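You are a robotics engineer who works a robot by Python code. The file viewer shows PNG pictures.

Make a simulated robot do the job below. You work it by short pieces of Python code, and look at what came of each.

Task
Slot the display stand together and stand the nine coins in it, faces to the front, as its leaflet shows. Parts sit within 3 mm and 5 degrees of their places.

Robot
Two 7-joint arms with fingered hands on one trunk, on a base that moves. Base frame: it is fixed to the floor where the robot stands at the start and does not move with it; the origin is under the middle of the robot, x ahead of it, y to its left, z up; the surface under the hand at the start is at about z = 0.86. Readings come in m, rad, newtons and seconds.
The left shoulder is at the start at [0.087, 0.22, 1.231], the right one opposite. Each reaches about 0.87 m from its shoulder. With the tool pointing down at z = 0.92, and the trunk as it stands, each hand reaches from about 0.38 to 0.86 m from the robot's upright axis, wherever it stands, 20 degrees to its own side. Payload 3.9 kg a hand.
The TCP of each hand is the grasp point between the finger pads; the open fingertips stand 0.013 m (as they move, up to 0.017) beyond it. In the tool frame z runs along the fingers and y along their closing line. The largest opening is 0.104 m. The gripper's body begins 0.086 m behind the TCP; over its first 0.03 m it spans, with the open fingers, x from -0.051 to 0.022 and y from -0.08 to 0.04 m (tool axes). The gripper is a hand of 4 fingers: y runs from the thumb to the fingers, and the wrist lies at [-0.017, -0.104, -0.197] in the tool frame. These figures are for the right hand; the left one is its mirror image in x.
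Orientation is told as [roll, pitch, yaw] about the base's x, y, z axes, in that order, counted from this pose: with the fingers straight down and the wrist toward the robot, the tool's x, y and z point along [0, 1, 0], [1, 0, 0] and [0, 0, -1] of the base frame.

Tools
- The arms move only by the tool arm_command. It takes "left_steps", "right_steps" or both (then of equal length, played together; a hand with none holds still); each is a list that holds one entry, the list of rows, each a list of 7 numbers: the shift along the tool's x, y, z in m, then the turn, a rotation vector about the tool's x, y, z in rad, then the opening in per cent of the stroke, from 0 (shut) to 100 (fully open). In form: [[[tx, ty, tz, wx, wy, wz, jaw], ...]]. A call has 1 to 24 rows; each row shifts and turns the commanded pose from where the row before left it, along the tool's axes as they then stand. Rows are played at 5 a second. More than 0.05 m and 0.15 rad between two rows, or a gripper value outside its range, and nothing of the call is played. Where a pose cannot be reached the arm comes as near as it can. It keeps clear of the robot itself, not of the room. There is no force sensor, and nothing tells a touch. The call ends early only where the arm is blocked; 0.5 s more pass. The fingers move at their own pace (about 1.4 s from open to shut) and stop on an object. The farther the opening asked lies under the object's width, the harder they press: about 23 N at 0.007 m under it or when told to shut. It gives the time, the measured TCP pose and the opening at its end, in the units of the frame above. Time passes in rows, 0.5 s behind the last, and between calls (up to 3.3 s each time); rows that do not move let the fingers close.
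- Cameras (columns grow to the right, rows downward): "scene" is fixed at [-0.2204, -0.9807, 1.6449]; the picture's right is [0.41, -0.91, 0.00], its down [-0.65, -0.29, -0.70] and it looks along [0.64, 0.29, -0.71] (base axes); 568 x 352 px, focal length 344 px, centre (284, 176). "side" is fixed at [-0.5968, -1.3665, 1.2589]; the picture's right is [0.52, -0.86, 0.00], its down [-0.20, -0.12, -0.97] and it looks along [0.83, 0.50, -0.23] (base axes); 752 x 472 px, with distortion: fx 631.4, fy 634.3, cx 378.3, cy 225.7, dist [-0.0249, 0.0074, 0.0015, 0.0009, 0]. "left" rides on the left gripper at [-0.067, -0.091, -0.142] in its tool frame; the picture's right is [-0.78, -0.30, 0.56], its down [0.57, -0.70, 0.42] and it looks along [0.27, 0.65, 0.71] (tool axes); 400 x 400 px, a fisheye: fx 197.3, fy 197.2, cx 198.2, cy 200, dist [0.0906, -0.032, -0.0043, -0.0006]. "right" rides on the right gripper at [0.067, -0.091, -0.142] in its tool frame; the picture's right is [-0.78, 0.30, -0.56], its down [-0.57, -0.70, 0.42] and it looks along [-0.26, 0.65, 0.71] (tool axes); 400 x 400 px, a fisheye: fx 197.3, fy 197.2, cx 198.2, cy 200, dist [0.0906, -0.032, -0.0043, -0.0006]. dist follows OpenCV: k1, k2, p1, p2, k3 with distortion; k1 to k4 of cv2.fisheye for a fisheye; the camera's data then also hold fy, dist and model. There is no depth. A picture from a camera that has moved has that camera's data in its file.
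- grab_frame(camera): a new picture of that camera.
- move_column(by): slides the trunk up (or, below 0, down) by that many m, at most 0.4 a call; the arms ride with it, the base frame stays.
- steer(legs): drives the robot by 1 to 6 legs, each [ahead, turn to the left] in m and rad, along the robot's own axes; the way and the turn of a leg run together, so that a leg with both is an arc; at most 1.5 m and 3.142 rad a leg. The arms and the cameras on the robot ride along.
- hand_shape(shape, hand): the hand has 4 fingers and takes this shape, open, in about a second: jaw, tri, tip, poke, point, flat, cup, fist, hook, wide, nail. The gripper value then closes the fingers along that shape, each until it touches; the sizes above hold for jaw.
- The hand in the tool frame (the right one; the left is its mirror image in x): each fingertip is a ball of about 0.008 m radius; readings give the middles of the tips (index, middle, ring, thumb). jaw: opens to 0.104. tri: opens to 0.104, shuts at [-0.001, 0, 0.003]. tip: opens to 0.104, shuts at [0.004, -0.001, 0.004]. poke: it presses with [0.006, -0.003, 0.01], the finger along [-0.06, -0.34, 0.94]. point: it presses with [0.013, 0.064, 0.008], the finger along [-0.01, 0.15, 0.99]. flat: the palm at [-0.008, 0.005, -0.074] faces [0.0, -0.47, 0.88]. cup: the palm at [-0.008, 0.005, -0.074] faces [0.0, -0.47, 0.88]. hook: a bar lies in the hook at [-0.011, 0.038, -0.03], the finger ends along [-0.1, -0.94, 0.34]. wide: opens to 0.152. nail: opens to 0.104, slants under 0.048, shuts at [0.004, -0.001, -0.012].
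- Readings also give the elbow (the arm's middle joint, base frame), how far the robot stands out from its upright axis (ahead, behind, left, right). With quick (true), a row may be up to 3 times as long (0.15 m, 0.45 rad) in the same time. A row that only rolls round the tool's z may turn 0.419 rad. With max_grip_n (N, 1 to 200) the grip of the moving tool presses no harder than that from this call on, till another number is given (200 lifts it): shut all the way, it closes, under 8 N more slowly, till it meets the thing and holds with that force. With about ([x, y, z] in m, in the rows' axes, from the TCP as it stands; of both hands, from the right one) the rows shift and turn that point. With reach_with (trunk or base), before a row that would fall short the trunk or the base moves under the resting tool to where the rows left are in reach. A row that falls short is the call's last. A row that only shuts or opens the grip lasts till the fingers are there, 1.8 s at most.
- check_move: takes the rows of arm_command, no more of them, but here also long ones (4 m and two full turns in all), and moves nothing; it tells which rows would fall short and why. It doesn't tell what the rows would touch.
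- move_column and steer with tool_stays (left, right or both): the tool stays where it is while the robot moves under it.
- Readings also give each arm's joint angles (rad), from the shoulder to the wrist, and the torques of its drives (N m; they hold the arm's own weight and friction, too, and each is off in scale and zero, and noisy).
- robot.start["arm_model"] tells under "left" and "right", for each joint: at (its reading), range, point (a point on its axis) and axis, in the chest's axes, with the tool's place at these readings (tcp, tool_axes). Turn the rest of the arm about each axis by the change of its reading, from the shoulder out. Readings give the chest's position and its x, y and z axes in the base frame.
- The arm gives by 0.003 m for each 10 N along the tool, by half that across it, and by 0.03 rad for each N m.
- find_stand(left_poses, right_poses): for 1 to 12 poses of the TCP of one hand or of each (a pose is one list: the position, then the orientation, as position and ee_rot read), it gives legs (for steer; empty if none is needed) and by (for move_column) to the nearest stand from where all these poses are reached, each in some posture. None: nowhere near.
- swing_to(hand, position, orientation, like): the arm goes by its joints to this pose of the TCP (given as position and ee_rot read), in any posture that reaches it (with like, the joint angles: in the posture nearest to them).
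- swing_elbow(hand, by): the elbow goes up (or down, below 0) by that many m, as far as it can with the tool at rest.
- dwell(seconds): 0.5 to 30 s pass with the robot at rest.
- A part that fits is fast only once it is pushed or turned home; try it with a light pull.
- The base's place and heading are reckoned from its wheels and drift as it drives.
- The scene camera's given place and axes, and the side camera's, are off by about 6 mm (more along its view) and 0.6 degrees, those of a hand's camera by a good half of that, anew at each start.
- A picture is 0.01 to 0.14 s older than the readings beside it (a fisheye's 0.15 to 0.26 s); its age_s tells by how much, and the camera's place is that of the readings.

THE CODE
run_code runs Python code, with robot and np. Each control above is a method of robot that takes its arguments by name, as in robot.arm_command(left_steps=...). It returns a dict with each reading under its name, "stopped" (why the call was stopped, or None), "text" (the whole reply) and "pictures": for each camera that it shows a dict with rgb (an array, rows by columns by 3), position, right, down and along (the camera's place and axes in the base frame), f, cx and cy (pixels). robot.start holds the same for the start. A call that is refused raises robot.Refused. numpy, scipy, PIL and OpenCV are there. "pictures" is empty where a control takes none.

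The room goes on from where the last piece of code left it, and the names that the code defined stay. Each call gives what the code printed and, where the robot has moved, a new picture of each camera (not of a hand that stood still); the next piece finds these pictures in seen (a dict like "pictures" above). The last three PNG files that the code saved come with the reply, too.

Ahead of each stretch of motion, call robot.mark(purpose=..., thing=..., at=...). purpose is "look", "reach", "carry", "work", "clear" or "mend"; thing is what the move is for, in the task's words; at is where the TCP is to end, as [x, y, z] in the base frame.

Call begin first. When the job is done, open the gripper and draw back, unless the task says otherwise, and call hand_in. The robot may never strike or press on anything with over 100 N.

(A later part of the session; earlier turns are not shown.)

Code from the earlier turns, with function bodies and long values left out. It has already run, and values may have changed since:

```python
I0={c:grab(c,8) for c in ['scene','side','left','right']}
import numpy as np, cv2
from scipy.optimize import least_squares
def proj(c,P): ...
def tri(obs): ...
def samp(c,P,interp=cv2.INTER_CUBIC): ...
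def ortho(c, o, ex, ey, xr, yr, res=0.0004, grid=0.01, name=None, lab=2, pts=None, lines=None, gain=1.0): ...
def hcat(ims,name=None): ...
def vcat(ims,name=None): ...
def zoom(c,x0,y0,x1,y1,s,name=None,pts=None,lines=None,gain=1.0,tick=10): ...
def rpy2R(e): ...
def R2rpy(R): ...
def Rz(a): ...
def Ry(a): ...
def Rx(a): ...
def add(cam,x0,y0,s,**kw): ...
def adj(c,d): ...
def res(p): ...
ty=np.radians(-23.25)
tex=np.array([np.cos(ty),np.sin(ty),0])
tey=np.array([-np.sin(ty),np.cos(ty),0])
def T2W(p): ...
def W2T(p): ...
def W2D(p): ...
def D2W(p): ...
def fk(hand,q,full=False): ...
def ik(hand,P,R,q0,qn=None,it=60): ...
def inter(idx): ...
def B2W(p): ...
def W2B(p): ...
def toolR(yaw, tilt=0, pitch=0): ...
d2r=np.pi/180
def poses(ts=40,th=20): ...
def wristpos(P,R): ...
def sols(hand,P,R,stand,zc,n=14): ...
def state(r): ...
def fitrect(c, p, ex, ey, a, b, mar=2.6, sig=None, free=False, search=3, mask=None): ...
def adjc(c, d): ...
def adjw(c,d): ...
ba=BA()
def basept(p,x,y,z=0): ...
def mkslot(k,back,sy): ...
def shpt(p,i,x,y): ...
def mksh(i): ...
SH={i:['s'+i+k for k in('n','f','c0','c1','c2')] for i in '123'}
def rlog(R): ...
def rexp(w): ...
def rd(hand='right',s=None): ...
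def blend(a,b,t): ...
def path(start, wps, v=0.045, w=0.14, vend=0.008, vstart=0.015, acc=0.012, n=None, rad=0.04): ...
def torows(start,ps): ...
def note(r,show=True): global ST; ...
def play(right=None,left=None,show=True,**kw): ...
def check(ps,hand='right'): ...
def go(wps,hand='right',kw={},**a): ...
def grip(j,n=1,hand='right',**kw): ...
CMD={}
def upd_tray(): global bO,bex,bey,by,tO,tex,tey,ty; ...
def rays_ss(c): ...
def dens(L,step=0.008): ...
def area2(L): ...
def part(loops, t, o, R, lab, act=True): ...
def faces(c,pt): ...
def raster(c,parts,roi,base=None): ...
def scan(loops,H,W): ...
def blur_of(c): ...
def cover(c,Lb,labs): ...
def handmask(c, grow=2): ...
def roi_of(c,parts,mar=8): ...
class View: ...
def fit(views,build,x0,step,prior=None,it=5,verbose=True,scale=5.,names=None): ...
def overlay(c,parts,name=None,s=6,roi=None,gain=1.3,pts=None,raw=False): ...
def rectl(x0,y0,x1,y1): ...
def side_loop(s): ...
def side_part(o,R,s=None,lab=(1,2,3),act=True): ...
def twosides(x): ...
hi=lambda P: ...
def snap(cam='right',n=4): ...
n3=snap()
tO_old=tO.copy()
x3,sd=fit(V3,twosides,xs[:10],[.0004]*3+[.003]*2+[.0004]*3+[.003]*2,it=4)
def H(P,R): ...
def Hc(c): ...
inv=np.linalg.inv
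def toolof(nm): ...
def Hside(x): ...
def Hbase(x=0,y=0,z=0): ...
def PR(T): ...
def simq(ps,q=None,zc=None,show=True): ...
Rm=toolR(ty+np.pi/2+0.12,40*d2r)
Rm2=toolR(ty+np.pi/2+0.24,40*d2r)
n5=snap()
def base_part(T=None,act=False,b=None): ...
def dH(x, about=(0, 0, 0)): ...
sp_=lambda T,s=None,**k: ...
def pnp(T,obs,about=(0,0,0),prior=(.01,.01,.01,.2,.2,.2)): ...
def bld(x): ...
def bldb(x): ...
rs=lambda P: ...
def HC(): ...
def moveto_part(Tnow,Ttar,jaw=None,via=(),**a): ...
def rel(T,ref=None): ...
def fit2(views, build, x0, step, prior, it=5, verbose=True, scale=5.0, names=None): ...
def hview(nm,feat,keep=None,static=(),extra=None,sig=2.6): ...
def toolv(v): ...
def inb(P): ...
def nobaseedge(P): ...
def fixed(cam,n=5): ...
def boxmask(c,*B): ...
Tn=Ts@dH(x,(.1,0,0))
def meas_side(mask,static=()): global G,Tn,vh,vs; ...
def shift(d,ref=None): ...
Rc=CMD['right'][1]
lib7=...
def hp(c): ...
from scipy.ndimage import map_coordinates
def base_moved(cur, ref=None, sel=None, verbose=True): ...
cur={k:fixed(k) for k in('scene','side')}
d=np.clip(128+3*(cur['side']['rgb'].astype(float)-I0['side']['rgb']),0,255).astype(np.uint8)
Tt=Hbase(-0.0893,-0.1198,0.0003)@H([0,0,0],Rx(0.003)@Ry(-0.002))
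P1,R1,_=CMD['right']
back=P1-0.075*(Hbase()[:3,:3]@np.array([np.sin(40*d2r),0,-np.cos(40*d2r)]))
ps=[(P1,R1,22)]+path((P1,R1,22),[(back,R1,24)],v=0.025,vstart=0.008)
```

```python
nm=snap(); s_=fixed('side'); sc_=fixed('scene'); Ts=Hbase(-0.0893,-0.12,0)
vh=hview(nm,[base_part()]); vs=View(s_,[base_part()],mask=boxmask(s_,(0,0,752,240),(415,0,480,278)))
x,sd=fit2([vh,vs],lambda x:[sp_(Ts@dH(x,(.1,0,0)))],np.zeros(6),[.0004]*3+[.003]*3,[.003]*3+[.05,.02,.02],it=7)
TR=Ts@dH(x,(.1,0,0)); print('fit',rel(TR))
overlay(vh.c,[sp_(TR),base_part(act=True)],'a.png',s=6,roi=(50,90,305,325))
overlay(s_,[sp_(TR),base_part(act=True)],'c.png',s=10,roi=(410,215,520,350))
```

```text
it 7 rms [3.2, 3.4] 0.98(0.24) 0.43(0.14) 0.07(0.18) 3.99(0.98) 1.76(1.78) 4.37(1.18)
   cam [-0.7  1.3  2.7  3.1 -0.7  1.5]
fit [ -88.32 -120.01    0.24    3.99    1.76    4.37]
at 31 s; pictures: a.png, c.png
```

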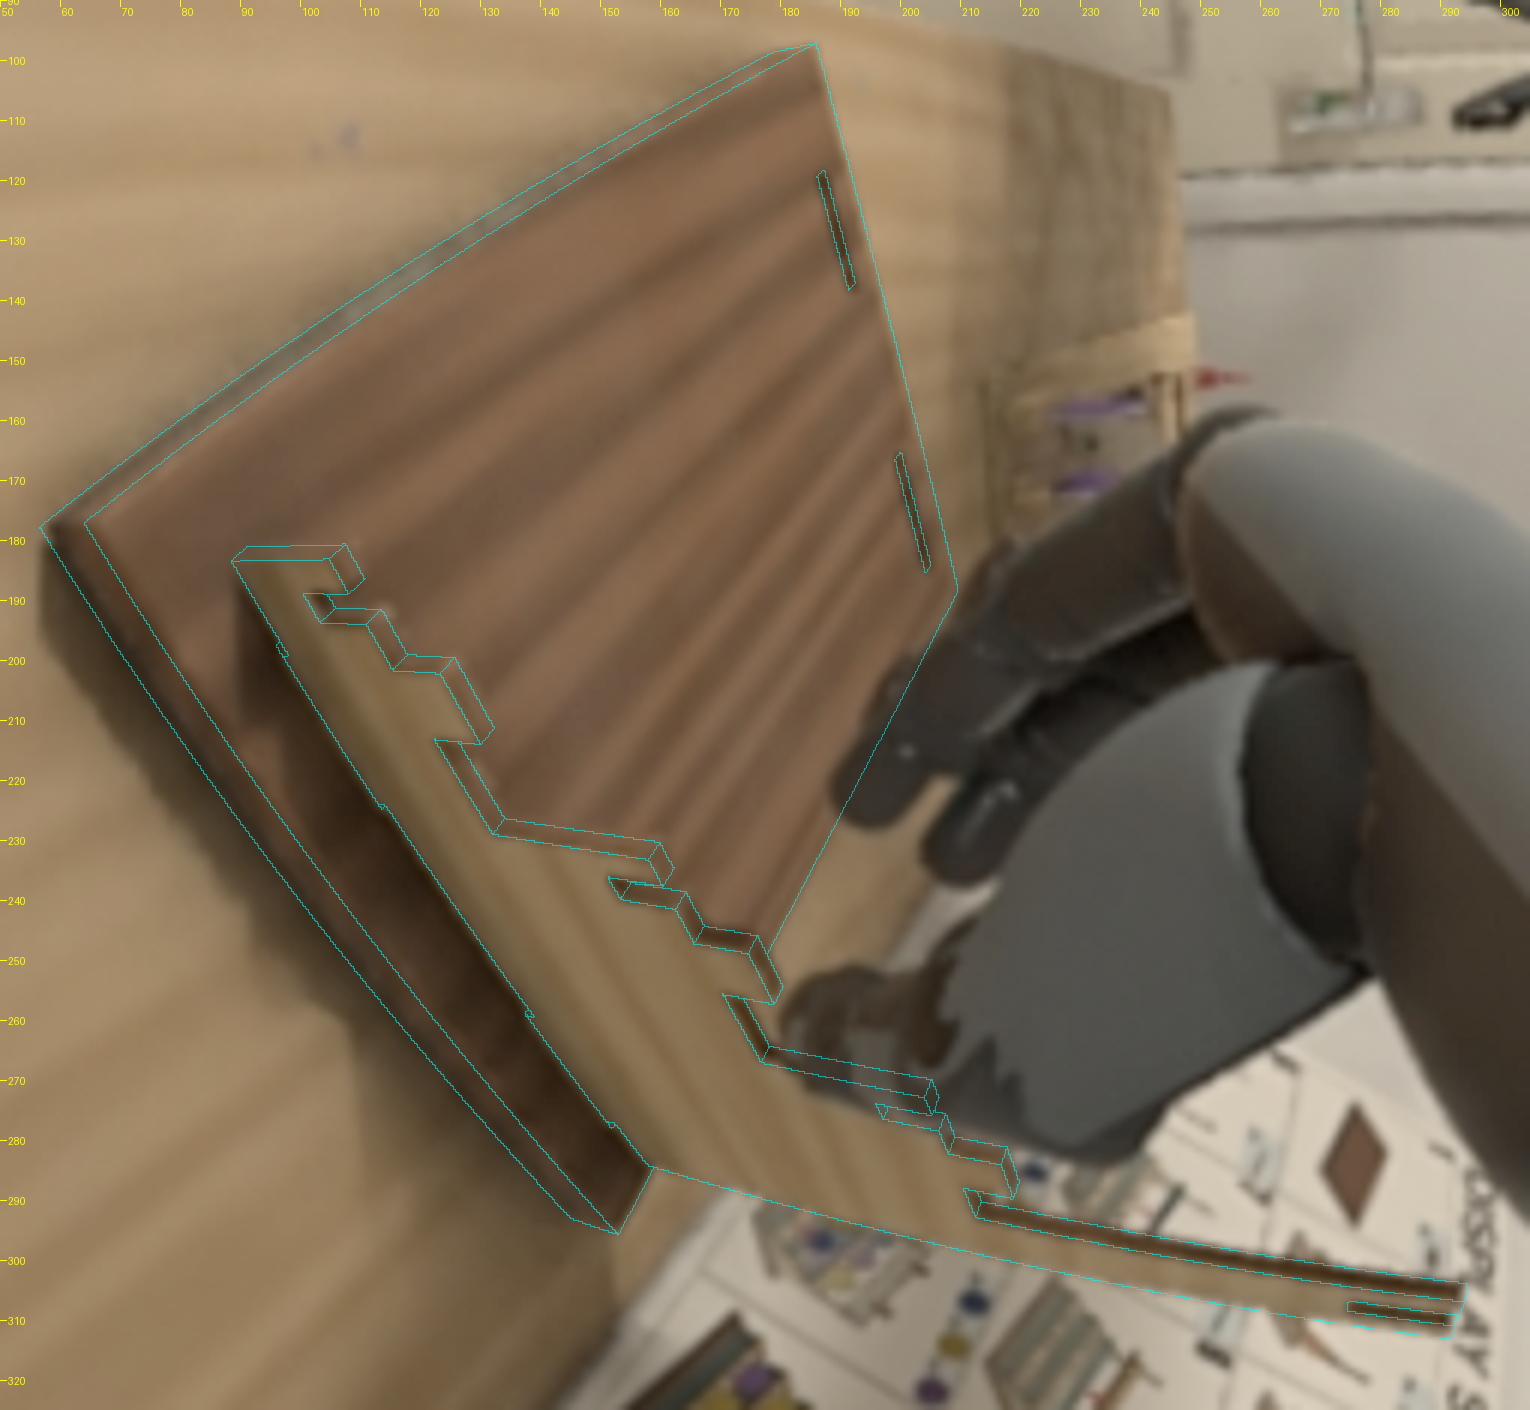

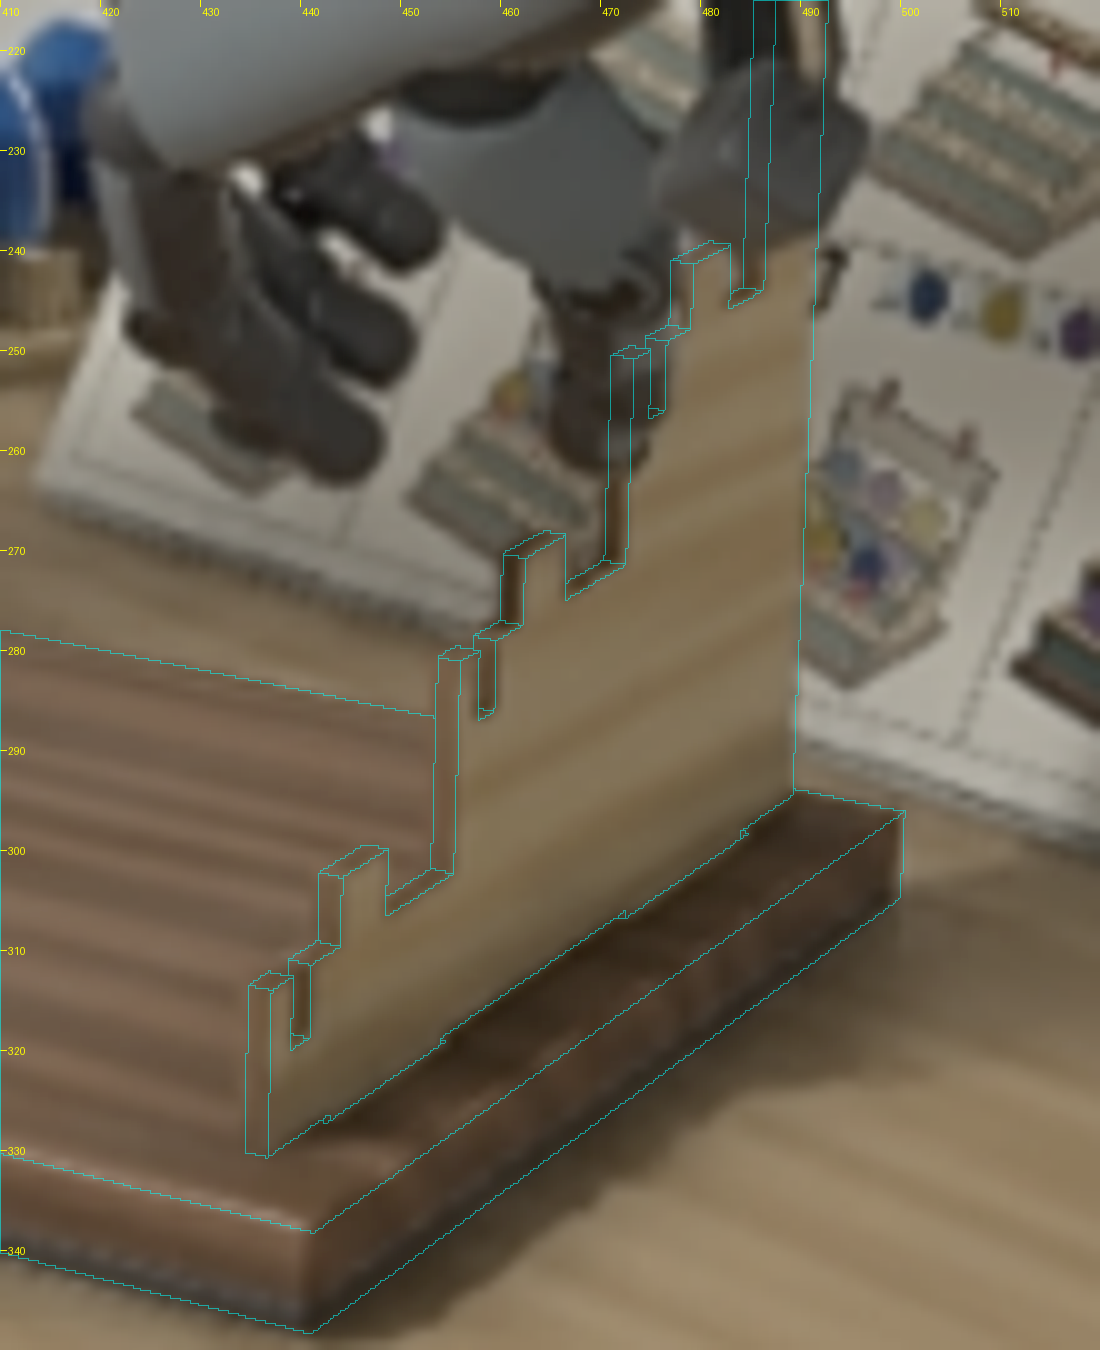

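```python
upd_tray()
fk_=[]
xB=np.r_[W2T(tO_old+0*tex)[:2]*0,0]
# second panel: pose from the close picture taken at the first grasp
c=ba.cam(n3); V3=[View(c,mask=handmask(c,3),keep=hi)]
x3b,sd=fit(V3,twosides,x3+[0,0,.002,0,0,0,0,.002,0,0],[.0004]*3+[.003]*2+[.0004]*3+[.003]*2,it=4)
TB=Hside(x3b[5:]); 
RgS=toolR(ty+np.pi/2,40*d2r); PgB=(TB@[0.119,0.0005,0.047,1])[:3]; pre=PgB-0.07*RgS[:,2]
robot.mark(purpose='reach',thing='second side panel',at=list(pre))
r=robot.hand_shape(shape='tri',hand='right'); note(r); CMD['right']=(CMD['right'][0],CMD['right'][1],100.)
P1,R1,_=CMD['right']
wps=[(P1+[-0.01,0,0.06],R1,90,None,0.04),(np.array([0.33,-0.85,1.05]),R1,70,None,0.06),(np.array([0.50,-0.72,1.05]),Rm2,50,None,0.1),(np.array([0.635,-0.47,1.05]),Rm,35,None,0.1),(pre-0.06*RgS[:,2],RgS,24,None,0.05),(pre,RgS,22)]
ps=path(CMD['right'],wps); print(len(ps)); r=check(ps)
if 'short' not in r['text']: play(right=ps)
```

```text
it 4 rms 3.39 n 6955
   120.86(0.07) -18.97(0.10) 882.16(0.07) -2.31(0.67) 3.32(0.95) 120.42(0.05) -65.04(0.05) 882.28(0.04) 0.48(0.44) 0.66(0.57)
right t 31.8 pos [ 0.2871 -0.9717  0.9833] rpy [-0.665, 0.028, 1.609] w 0.0966 | off mm [0.2 2.  2.8] mrad [-2.1 -1.  -1.7]
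   q [-0.178, 1.981, -1.662, 1.082, 0.719, 1.721, -0.513] elbow [0.1592, -0.7639, 1.3107] chest 1.2212 tau [-1.13, 20.05, -0.36, -4.13, 0.69, 0.76, 0.18]
   tips [[0.0115, 0.0579, 0.0039], [-0.0111, 0.0574, 0.0054], [-0.0304, -0.0077, -0.05], [-0.0009, -0.0593, 0.0011]]
24
right 24 rows: right hand would fall short: row 19, 20, 21, 22, 23, 24 (row 19: joint 1, 2 at its end (1 is at the shoulder); short by 0.015 m and 0.0 rad; another posture of the arm reaches the last pose; with reach_with the robot looks for a place from which the rows are in reach)
right fingertips at the last pose, as now bent (base frame): [[0.783, -0.187, 0.973], [0.8, -0.193, 0.987], [0.753, -0.246, 1.042], [0.743, -0.298, 0.982]]
at 32 s; pictures: scene, right, side
```

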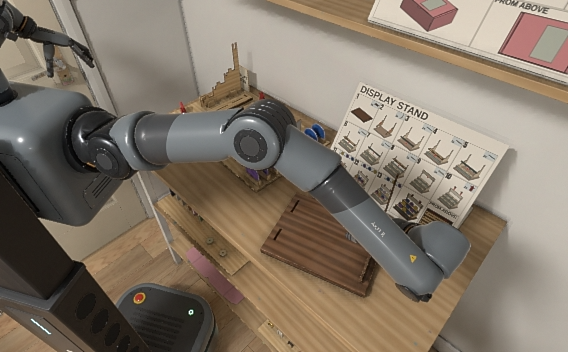

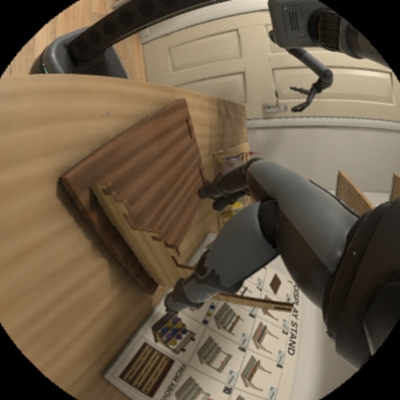

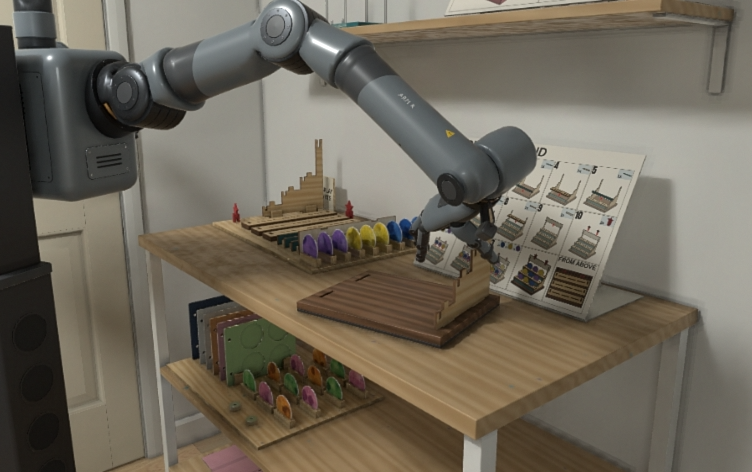

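```python
PgB=(TB@[0.147,0.0005,0.079,1])[:3]; pre=PgB-0.06*RgS[:,2]
def ok(ps,hand='right'):
    if len(ps)>24: ps=[ps[i] for i in np.round(np.linspace(0,len(ps)-1,24)).astype(int)]
    t=robot.check_move(**{hand+'_steps':[torows(CMD[hand],ps)]})['text'].split('\n')[0]; return t[:150]
def var(z,dx,tilt,yaw1,yaw2):
    return [(P1+[-0.01,0,0.05],R1,90,None,0.04),(np.array([0.34,-0.86,1.04]),R1,70,None,0.06),(np.array([0.50+dx,-0.72,z]),toolR(yaw1*d2r,tilt*d2r),50,None,0.1),(np.array([0.635+dx,-0.47,z]),toolR(yaw2*d2r,tilt*d2r),35,None,0.1),(pre-0.06*RgS[:,2],RgS,24,None,0.05),(pre,RgS,22)]
for a in [(1.0,0,40,80,73),(1.0,0.04,40,80,73),(1.03,0.03,20,80,73),(1.03,0.03,20,60,55),(1.03,0.03,55,80,73),(1.03,0.03,40,50,50),(1.03,0.03,40,100,90),(1.08,0.03,40,60,60)]:
    print(a,ok(path(CMD['right'],var(*a))))
Q=simq(path(CMD['right'],var(1.0,0.04,40,80,73)))
```

```text
(1.0, 0, 40, 80, 73) every row is in reach
(1.0, 0.04, 40, 80, 73) right hand would fall short: row 15, 16, 17, 18, 19, 20, 21, 22, 23, 24 (row 15: joint 1 at its end (1 is at the shoulder); short by 0.033 m and 0.017
(1.03, 0.03, 20, 80, 73) right hand would fall short: row 18, 19, 20, 21, 22, 23, 24 (row 18: joint 1, 2 at its end (1 is at the shoulder); short by 0.005 m and 0.0 rad; anoth
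(1.03, 0.03, 20, 60, 55) right hand would fall short: row 18, 19, 20, 21, 22, 23, 24 (row 18: joint 1, 2 at its end (1 is at the shoulder); short by 0.009 m and 0.017 rad; ano
(1.03, 0.03, 55, 80, 73) right hand would fall short: row 16, 17, 18, 19, 20, 21, 22 (row 16: joint 2, 5 at its end (1 is at the shoulder); short by 0.009 m and 0.017 rad; ano
(1.03, 0.03, 40, 50, 50) every row is in reach
(1.03, 0.03, 40, 100, 90) right hand would fall short: row 19, 20, 21, 22, 23, 24 (row 19: joint 1, 2 at its end (1 is at the shoulder); short by 0.023 m and 0.035 rad; another
(1.08, 0.03, 40, 60, 60) right hand would fall short: row 19, 20, 21, 22, 23, 24 (row 19: joint 1, 2 at its end (1 is at the shoulder); short by 0.022 m and 0.017 rad; another
[ 0.283 -0.974  1.   ] [-0.19  2.01 -1.68  1.09  0.73  1.76 -0.51] 0.0 elbow [ 0.16 -0.76  1.32] wrist [ 0.18 -1.08  1.17]
[ 0.284 -0.963  1.027] [-0.19  2.11 -1.68  1.18  0.72  1.76 -0.52] 0.0 elbow [ 0.16 -0.75  1.34] wrist [ 0.18 -1.07  1.19]
[ 0.302 -0.928  1.034] [-0.16  2.25 -1.63  1.4   0.68  1.66 -0.52] 0.0 elbow [ 0.17 -0.73  1.38] wrist [ 0.2  -1.03  1.2 ]
[ 0.324 -0.891  1.037] [-0.14  2.36 -1.58  1.58  0.66  1.56 -0.51] 0.0 elbow [ 0.17 -0.71  1.4 ] wrist [ 0.22 -0.99  1.2 ]
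[ 0.352 -0.857  1.036] [-0.12  2.43 -1.51  1.73  0.67  1.45 -0.47] 0.0 elbow [ 0.17 -0.7   1.42] wrist [ 0.25 -0.96  1.2 ]
[ 0.384 -0.829  1.031] [-0.1   2.47 -1.43  1.83  0.7   1.33 -0.42] 0.0 elbow [ 0.17 -0.69  1.43] wrist [ 0.27 -0.93  1.2 ]
[ 0.419 -0.805  1.024] [-0.08  2.48 -1.34  1.9   0.74  1.2  -0.37] 0.0 elbow [ 0.17 -0.69  1.43] wrist [ 0.3  -0.9   1.19]
[ 0.454 -0.78   1.017] [-0.06  2.47 -1.24  1.95  0.78  1.07 -0.32] 0.0 elbow [ 0.17 -0.69  1.43] wrist [ 0.33 -0.87  1.18]
[ 0.488 -0.754  1.011] [-0.04  2.44 -1.14  2.    0.82  0.93 -0.27] 0.0 elbow [ 0.17 -0.69  1.42] wrist [ 0.36 -0.84  1.17]
[ 0.52  -0.725  1.006] [-0.02  2.4  -1.04  2.04  0.86  0.78 -0.24] 0.0 elbow [ 0.17 -0.7   1.42] wrist [ 0.39 -0.81  1.17]
[ 0.548 -0.693  1.002] [-0.    2.35 -0.93  2.08  0.89  0.63 -0.21] 0.0 elbow [ 0.17 -0.71  1.41] wrist [ 0.42 -0.77  1.16]
[ 0.573 -0.657  1.   ] [ 0.01  2.28 -0.82  2.11  0.91  0.46 -0.19] 0.0 elbow [ 0.18 -0.72  1.39] wrist [ 0.44 -0.74  1.16]
[ 0.594 -0.62   1.   ] [ 0.    2.19 -0.69  2.14  0.91  0.28 -0.17] 0.0 elbow [ 0.18 -0.73  1.37] wrist [ 0.46 -0.7   1.16]
[ 0.615 -0.582  1.   ] [-0.17  2.07 -0.4   2.12  0.83  0.1  -0.07] 0.0 elbow [ 0.19 -0.74  1.34] wrist [ 0.48 -0.66  1.16]
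[ 0.635 -0.543  1.   ] [-1.12  2.04  0.63  2.03  0.77 -0.03  0.01] 0.0044 elbow [ 0.21 -0.74  1.32] wrist [ 0.5  -0.61  1.16]
[ 0.655 -0.505  1.002] [-1.12  2.13  0.8   1.96  0.28 -0.04  0.54] 0.116 elbow [ 0.24 -0.73  1.34] wrist [ 0.52 -0.55  1.23]
[ 0.673 -0.466  1.006] [-1.12  2.27  0.81  1.87  0.09 -0.07  0.85] 0.111 elbow [ 0.27 -0.7   1.35] wrist [ 0.53 -0.51  1.23]
[ 0.691 -0.427  1.012] [-1.12  2.43  0.78  1.79  0.05 -0.1   1.03] 0.0747 elbow [ 0.3  -0.67  1.35] wrist [ 0.55 -0.48  1.22]
[ 0.707 -0.387  1.019] [-1.12  2.54  0.74  1.72  0.1  -0.12  1.12] 0.0469 elbow [ 0.31 -0.65  1.36] wrist [ 0.57 -0.46  1.21]
[ 0.722 -0.348  1.029] [-1.12  2.54  0.74  1.69  0.27 -0.17  1.08] 0.0989 elbow [ 0.31 -0.65  1.36] wrist [ 0.58 -0.47  1.22]
[ 0.737 -0.308  1.038] [-1.12  2.54  0.82  1.67  0.5  -0.25  0.91] 0.1562 elbow [ 0.31 -0.64  1.36] wrist [ 0.59 -0.47  1.24]
[ 0.753 -0.269  1.046] [-1.12  2.54  0.92  1.64  0.67 -0.33  0.78] 0.214 elbow [ 0.31 -0.64  1.36] wrist [ 0.6  -0.46  1.28]
[ 0.775 -0.248  1.036] [-1.12  2.54  0.93  1.57  0.65 -0.34  0.83] 0.2708 elbow [ 0.31 -0.64  1.36] wrist [ 0.62 -0.47  1.3 ]
[ 0.79  -0.254  1.017] [-1.12  2.54  0.9   1.51  0.53 -0.28  0.94] 0.2946 elbow [ 0.31 -0.64  1.36] wrist [ 0.62 -0.49  1.3 ]
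[ 0.798 -0.258  1.007] [-1.12  2.54  0.87  1.48  0.44 -0.25  1.04] 0.308 elbow [ 0.31 -0.64  1.36] wrist [ 0.63 -0.5   1.3 ]
at 36 s; pictures: scene, side
```

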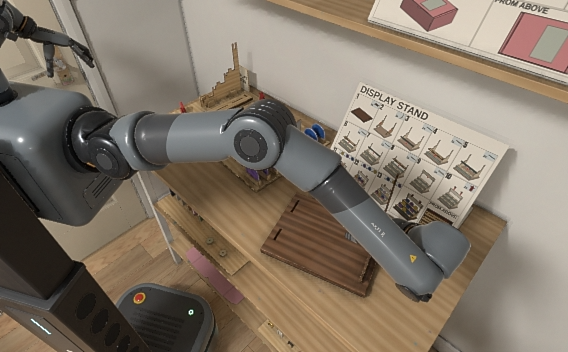

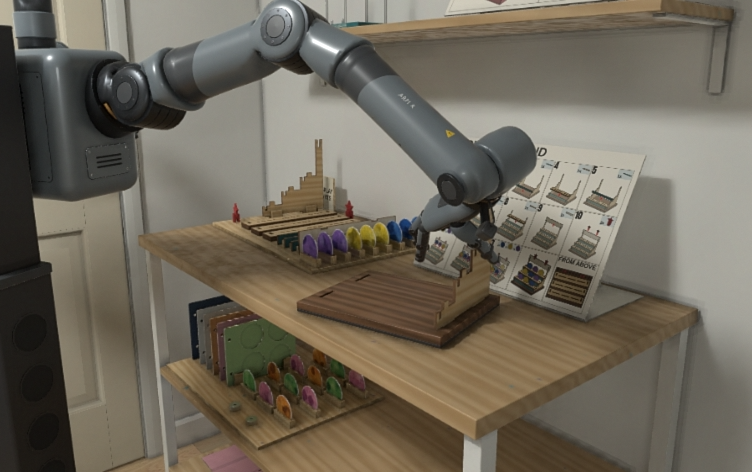

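```python
ps=path(CMD['right'],var(1.0,0,40,80,73),v=0.048); print(len(ps)); t=ok(ps); print(t)
robot.mark(purpose='reach',thing='second side panel',at=list(pre))
if t.startswith('every'): play(right=ps)
```

```text
23
every row is in reach
right t 44.1 pos [ 0.7965 -0.2546  1.008 ] rpy [-0.698, -0.001, 1.163] w 0.0244 | off mm [-1.1  3.1  0.8] mrad [ 1.  -0.3  1.6]
   q [1.452, 0.813, -1.623, 1.433, 0.766, -0.583, 0.25] elbow [0.4219, -0.5616, 1.2418] chest 1.2214 tau [25.36, 6.26, 12.38, -0.8, -0.95, 0.36, 0.2]
   tips [[0.0092, 0.02, 0.0044], [-0.0105, 0.0191, 0.0025], [-0.0295, -0.0074, -0.0538], [0.0004, -0.0209, 0.0034]]
at 44 s; pictures: scene, right, side
```

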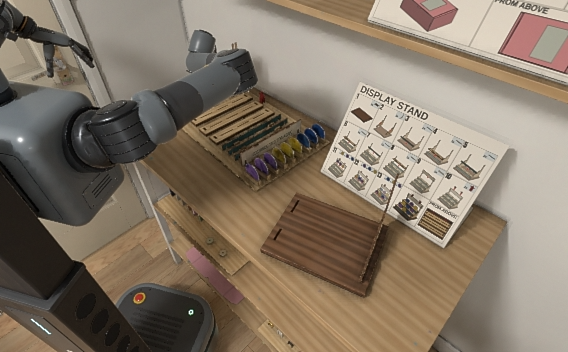

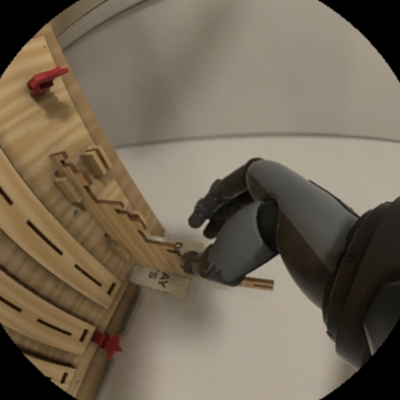

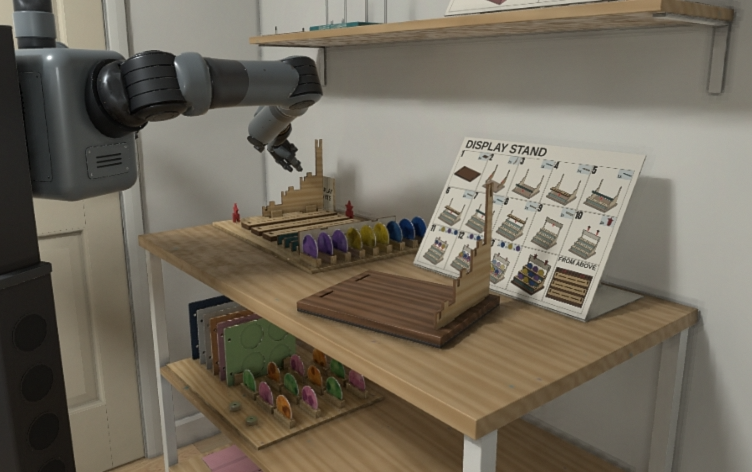

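```python
nm=snap(); ba.rect(nm,SH['1']+SH['2']+SH['3'],search=3,maxang=1.15)
ba.obs.append((n5,'FR',fitrect(ba.cam(n5),ba.pt('FR'),*ba.fn['FR'][2](ba.p),search=1)['uv'],np.eye(2)/0.4))
ba.solve(); ba.show('right','n_'+nm,'base','shz'); upd_tray()
c=ba.cam(nm)
x,sd=fit2([View(c,mask=handmask(c,3),keep=hi),View(fixed('side'),keep=hi,mask=boxmask(I0['side'],(240,100,304,173)))],lambda x:[sp_(TB@dH(x,(.1,0,0)))],[0,0,.002,0,0,0],[.0004]*3+[.003]*3,[.003]*3+[.01,.003,.01])
TB2=TB@dH(x,(.1,0,0))
Tt=toolof(nm); print('cam tool - cmd',(Tt[:3,3]-CMD['right'][0])*1e3)
s_=fixed('side',8); sc_=fixed('scene',8); IR={'side':s_['rgb'],'scene':sc_['rgb']}
x,sd=fit2([View(s_,[base_part()]),View(sc_,[base_part()])],lambda x:[sp_(TR@dH(x,(.1,0,0)))],np.zeros(6),[.0004]*3+[.003]*3,[.003]*3+[.05,.005,.02]); print(rel(TR@dH(x,(.1,0,0))))
overlay(c,[sp_(TB2)],'a.png',s=5)
overlay(s_,[sp_(TR@dH(x,(.1,0,0))),base_part()],'b.png',s=7)
```

```text
r11 s1f(-2.1,0.2) s1c1(-2.0,0.2) s1c2(-2.1,0.1) s2f(-2.0,0.0) s2c2(-1.9,-0.1) s3f(-2.0,-0.6) s3c2:x
chi 0.44 {'scene': 0.45, 'side': 0.38, 'r0': 0.68, 'l0': 0.37, 'r1': 0.46, 'l1': 0.4, 'r2': 0.37, 'l2': 0.41, 'r3': 0.53, 'r5': 0.21, 'r11': 0.52}
right [-0.2 -1.2 -4.7  2.  -1.  -3.8] +- [1.4 0.9 1.6 1.4 1.6 1.3]
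n_r11 [-0.1  0.7  0.6 -0.2  1.6 -1.2] +- [0.4 0.4 0.4 1.4 1.5 1.4]
base [ 314.9 -855.   880.4  -53.1] +- [1.1 1.  1.7 1.8]
shz [882.4] +- [1.7]
it 5 rms [3.4, 4.2] -0.09(0.10) 1.50(0.10) -1.09(0.10) 6.07(0.95) -2.37(0.79) 0.99(0.84)
cam tool - cmd [-1.1714  3.7372  1.4341]
it 4 rms [4.3, 6.6] 0.06(0.21) 0.33(0.10) -0.57(0.15) -0.91(0.89) -4.16(1.54) -0.94(1.03)
[ -88.48 -119.75   -0.25    3.08   -2.4     3.15]
at 44 s; pictures: a.png, b.png
```

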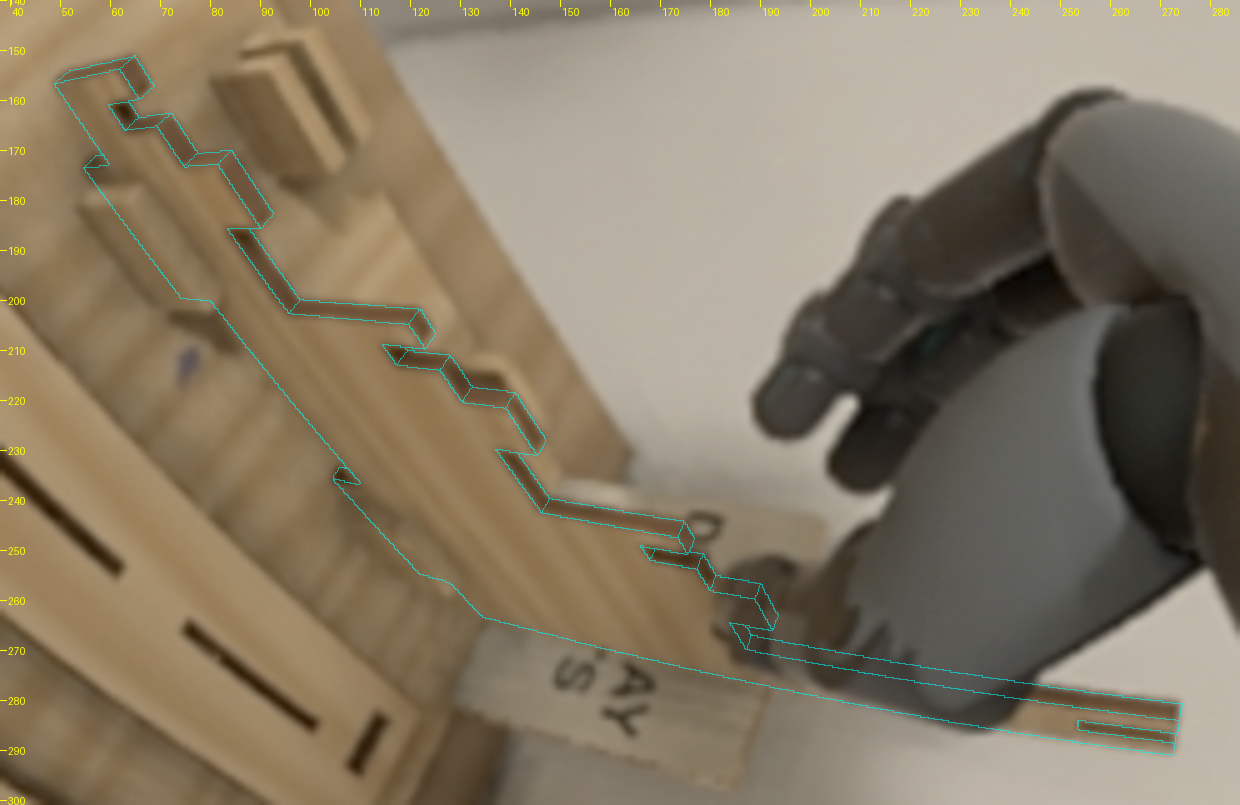

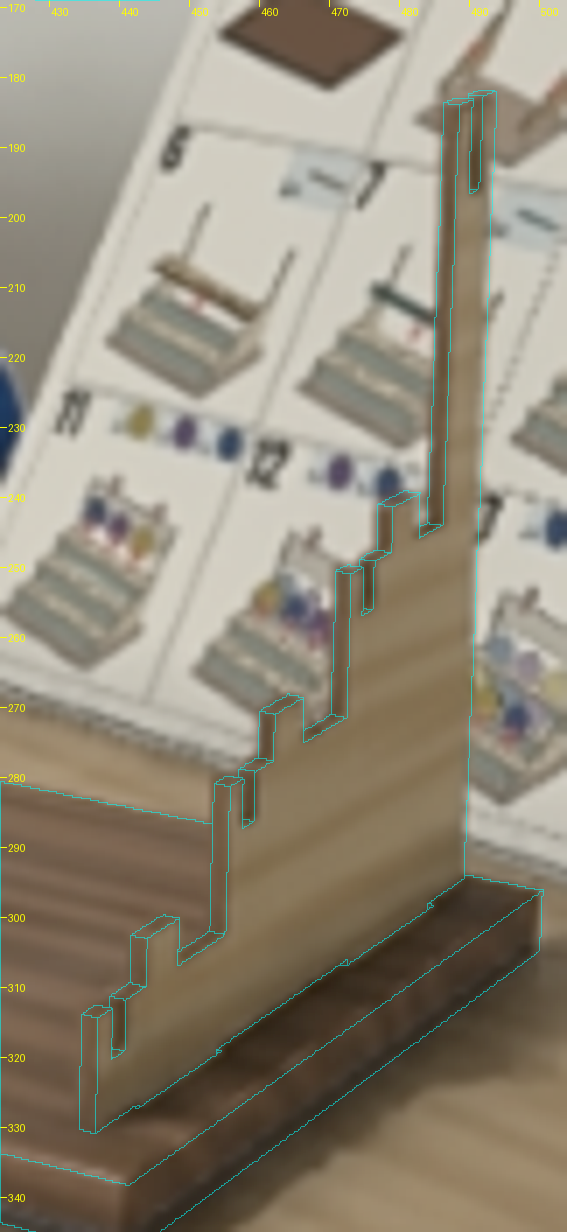

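```python
PgB=(TB2@[0.147,0.0005,0.079,1])[:3]
go([(PgB-np.array([-0.001,0.0025,0.0005]),RgS,18,0.02)])
nm=snap(); c=ba.cam(nm)
x,sd=fit2([View(c,mask=handmask(c,3),keep=hi)],lambda x:[sp_(TB2@dH(x,(.1,0,0)))],np.zeros(6),[.0004]*3+[.003]*3,[.003]*3+[.01,.01,.01])
TB3=TB2@dH(x,(.1,0,0)); print('tcp in panel',(inv(TB3)@toolof(nm))[:3,3]*1e3, (inv(TB2)@H(*rd()))[:3,3]*1e3)
overlay(c,[sp_(TB3)],'a.png',s=4)
```

```text
right t 45.4 pos [ 0.8335 -0.273   0.9596] rpy [-0.698, 0.001, 1.162] w 0.0184 | off mm [-0.6  1.5 -0.2] mrad [-0.9  0.5  0.6]
   q [1.382, 0.707, -1.649, 1.192, 0.806, -0.442, 0.161] elbow [0.4251, -0.5409, 1.2126] chest 1.2214 tau [26.6, 6.58, 11.36, -0.76, -0.87, 0.45, 0.21]
   tips [[0.008, 0.0144, 0.0025], [-0.0115, 0.0162, 0.003], [-0.031, -0.0062, -0.0548], [0.001, -0.0143, 0.0025]]
it 4 rms [3.3] 0.76(0.09) 0.17(0.12) -0.37(0.09) 1.14(1.37) 0.22(1.37) 3.26(1.18)
tcp in panel [145.8471   0.148   78.4911] [147.742   -0.3242  78.3017]
at 45 s; pictures: scene, right, side, a.png
```

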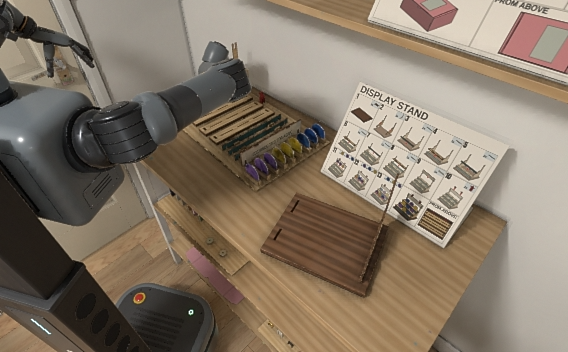

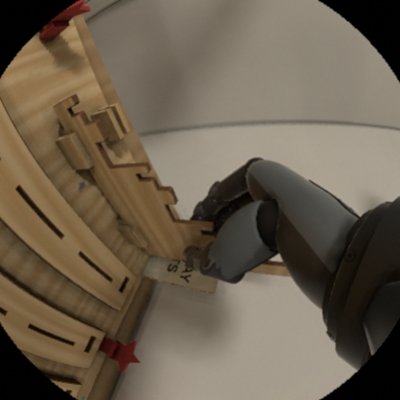

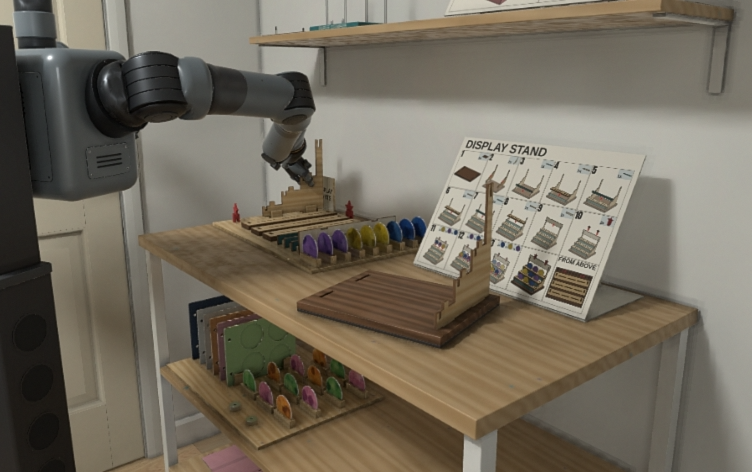

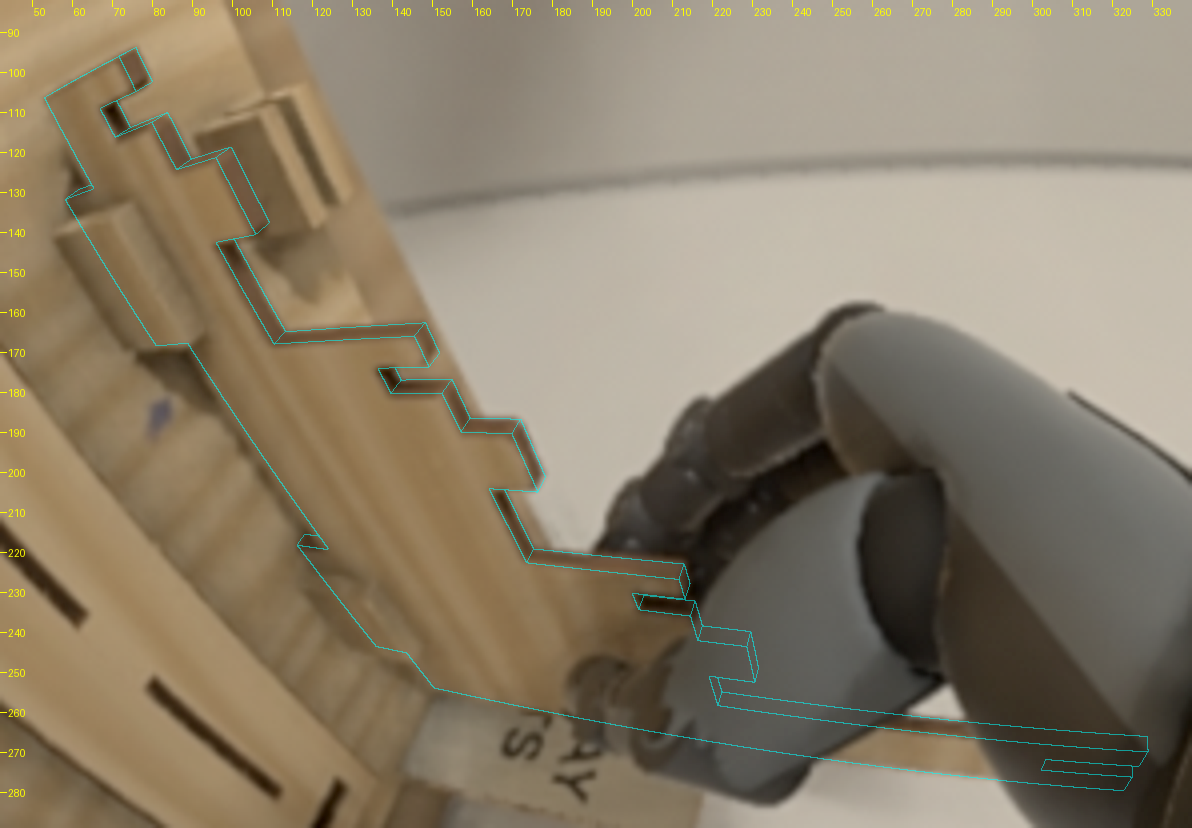

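```python
G=inv(toolof(nm))@TB3
P0,R0_,_=CMD['right']
SX0=-0.0892
Ph,Rh=PR(Hbase(SX0,0.1199,0.012+0.016)@inv(G))
wps=[(P0+[0,0,0.05],R0_,0,0.02,0.02),(P0-0.08*tex-0.04*tey+[0,0,0.10],R0_,0,None,0.05),(np.array([0.635,-0.47,1.06]),Rm,0,None,0.1),(np.array([0.47,-0.67,1.06]),Rm2,0,None,0.1),(Ph+[0.015,0.01,0.04],Rh,0,None,0.05),(Ph,Rh,0,0.025)]
ps=path((P0,R0_,0),wps,vstart=0.008); t=ok(ps); print(len(ps),t)
if t.startswith('every'):
    grip(0)
    robot.mark(purpose='carry',thing='second side panel',at=list(Ph))
    play(right=ps)
```

```text
20 every row is in reach
right t 46.9 pos [ 0.8335 -0.2731  0.9599] rpy [-0.7, 0.001, 1.162] w 0.0017 | off mm [-0.6  1.4  0.1] mrad [-1.7 -1.3  0.6]
   q [1.381, 0.707, -1.649, 1.194, 0.805, -0.442, 0.161] elbow [0.4251, -0.5409, 1.2126] chest 1.2214 tau [27.39, 5.7, 11.09, -0.97, -0.83, 0.48, 0.19]
   tips [[0.0075, 0.0073, 0.0043], [-0.0112, 0.007, 0.0024], [-0.0301, -0.0067, -0.0594], [-0.0004, -0.0088, 0.0022]]
right t 53.1 pos [ 0.3786 -0.7363  0.9863] rpy [-0.691, 0.011, 1.509] w 0.0012 | off mm [ 0.7  1.9 -0.6] mrad [-1.   3.  -4.9]
   q [-0.77, 0.581, 1.028, 2.241, 1.859, -1.477, -1.881] elbow [-0.0402, -0.6767, 1.0643] chest 1.2213 tau [-2.7, 9.42, 9.07, 3.02, 0.04, 0.49, 0.13]
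   tips [[0.0075, 0.0073, 0.0043], [-0.0112, 0.007, 0.0024], [-0.0295, -0.0039, -0.0639], [-0.0002, -0.0081, 0.0021]]
at 53 s; pictures: scene, right, side
```

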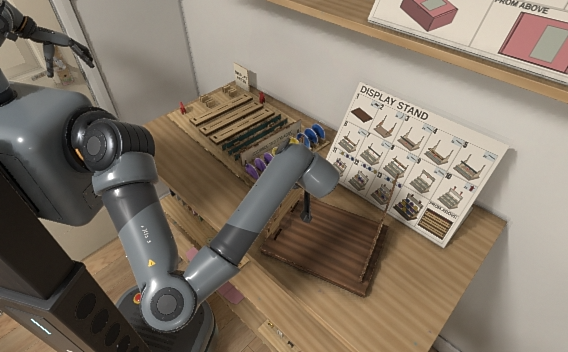

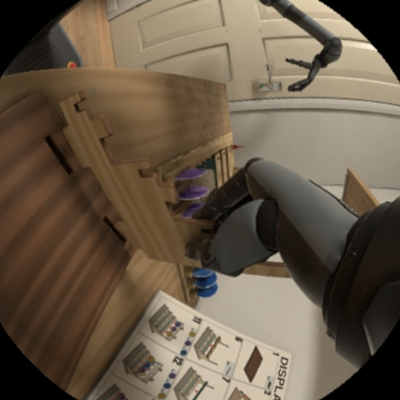

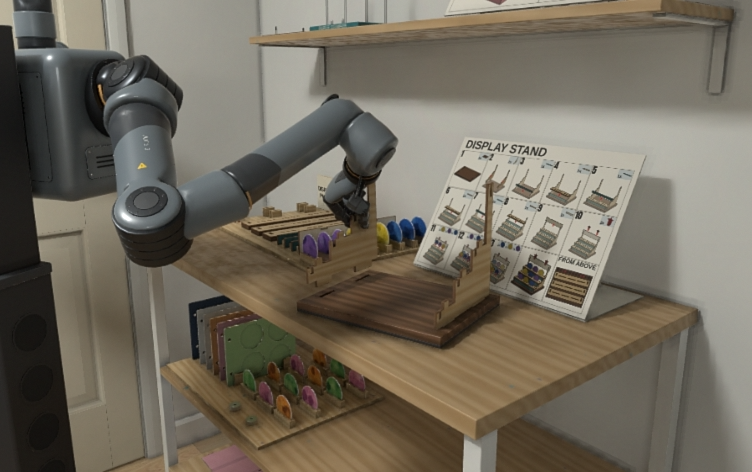

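```python
nm=snap(); nL1=nm; s_=fixed('side'); Ts=toolof(nm)@G; print(rel(Ts)); c=ba.cam(nm)
hcat([overlay(c,[sp_(Ts),base_part(act=True)],s=3.6,roi=(20,70,240,300)),zoom(c,20,70,240,300,3.6,gain=1.4)],'a.png')
overlay(s_,[sp_(Ts),base_part(act=True)],'c.png',s=10,roi=(285,175,400,315))
```

```text
[-89.39 122.81  28.61  -2.49   2.71  -4.3 ]
at 53 s; pictures: a.png, c.png
```

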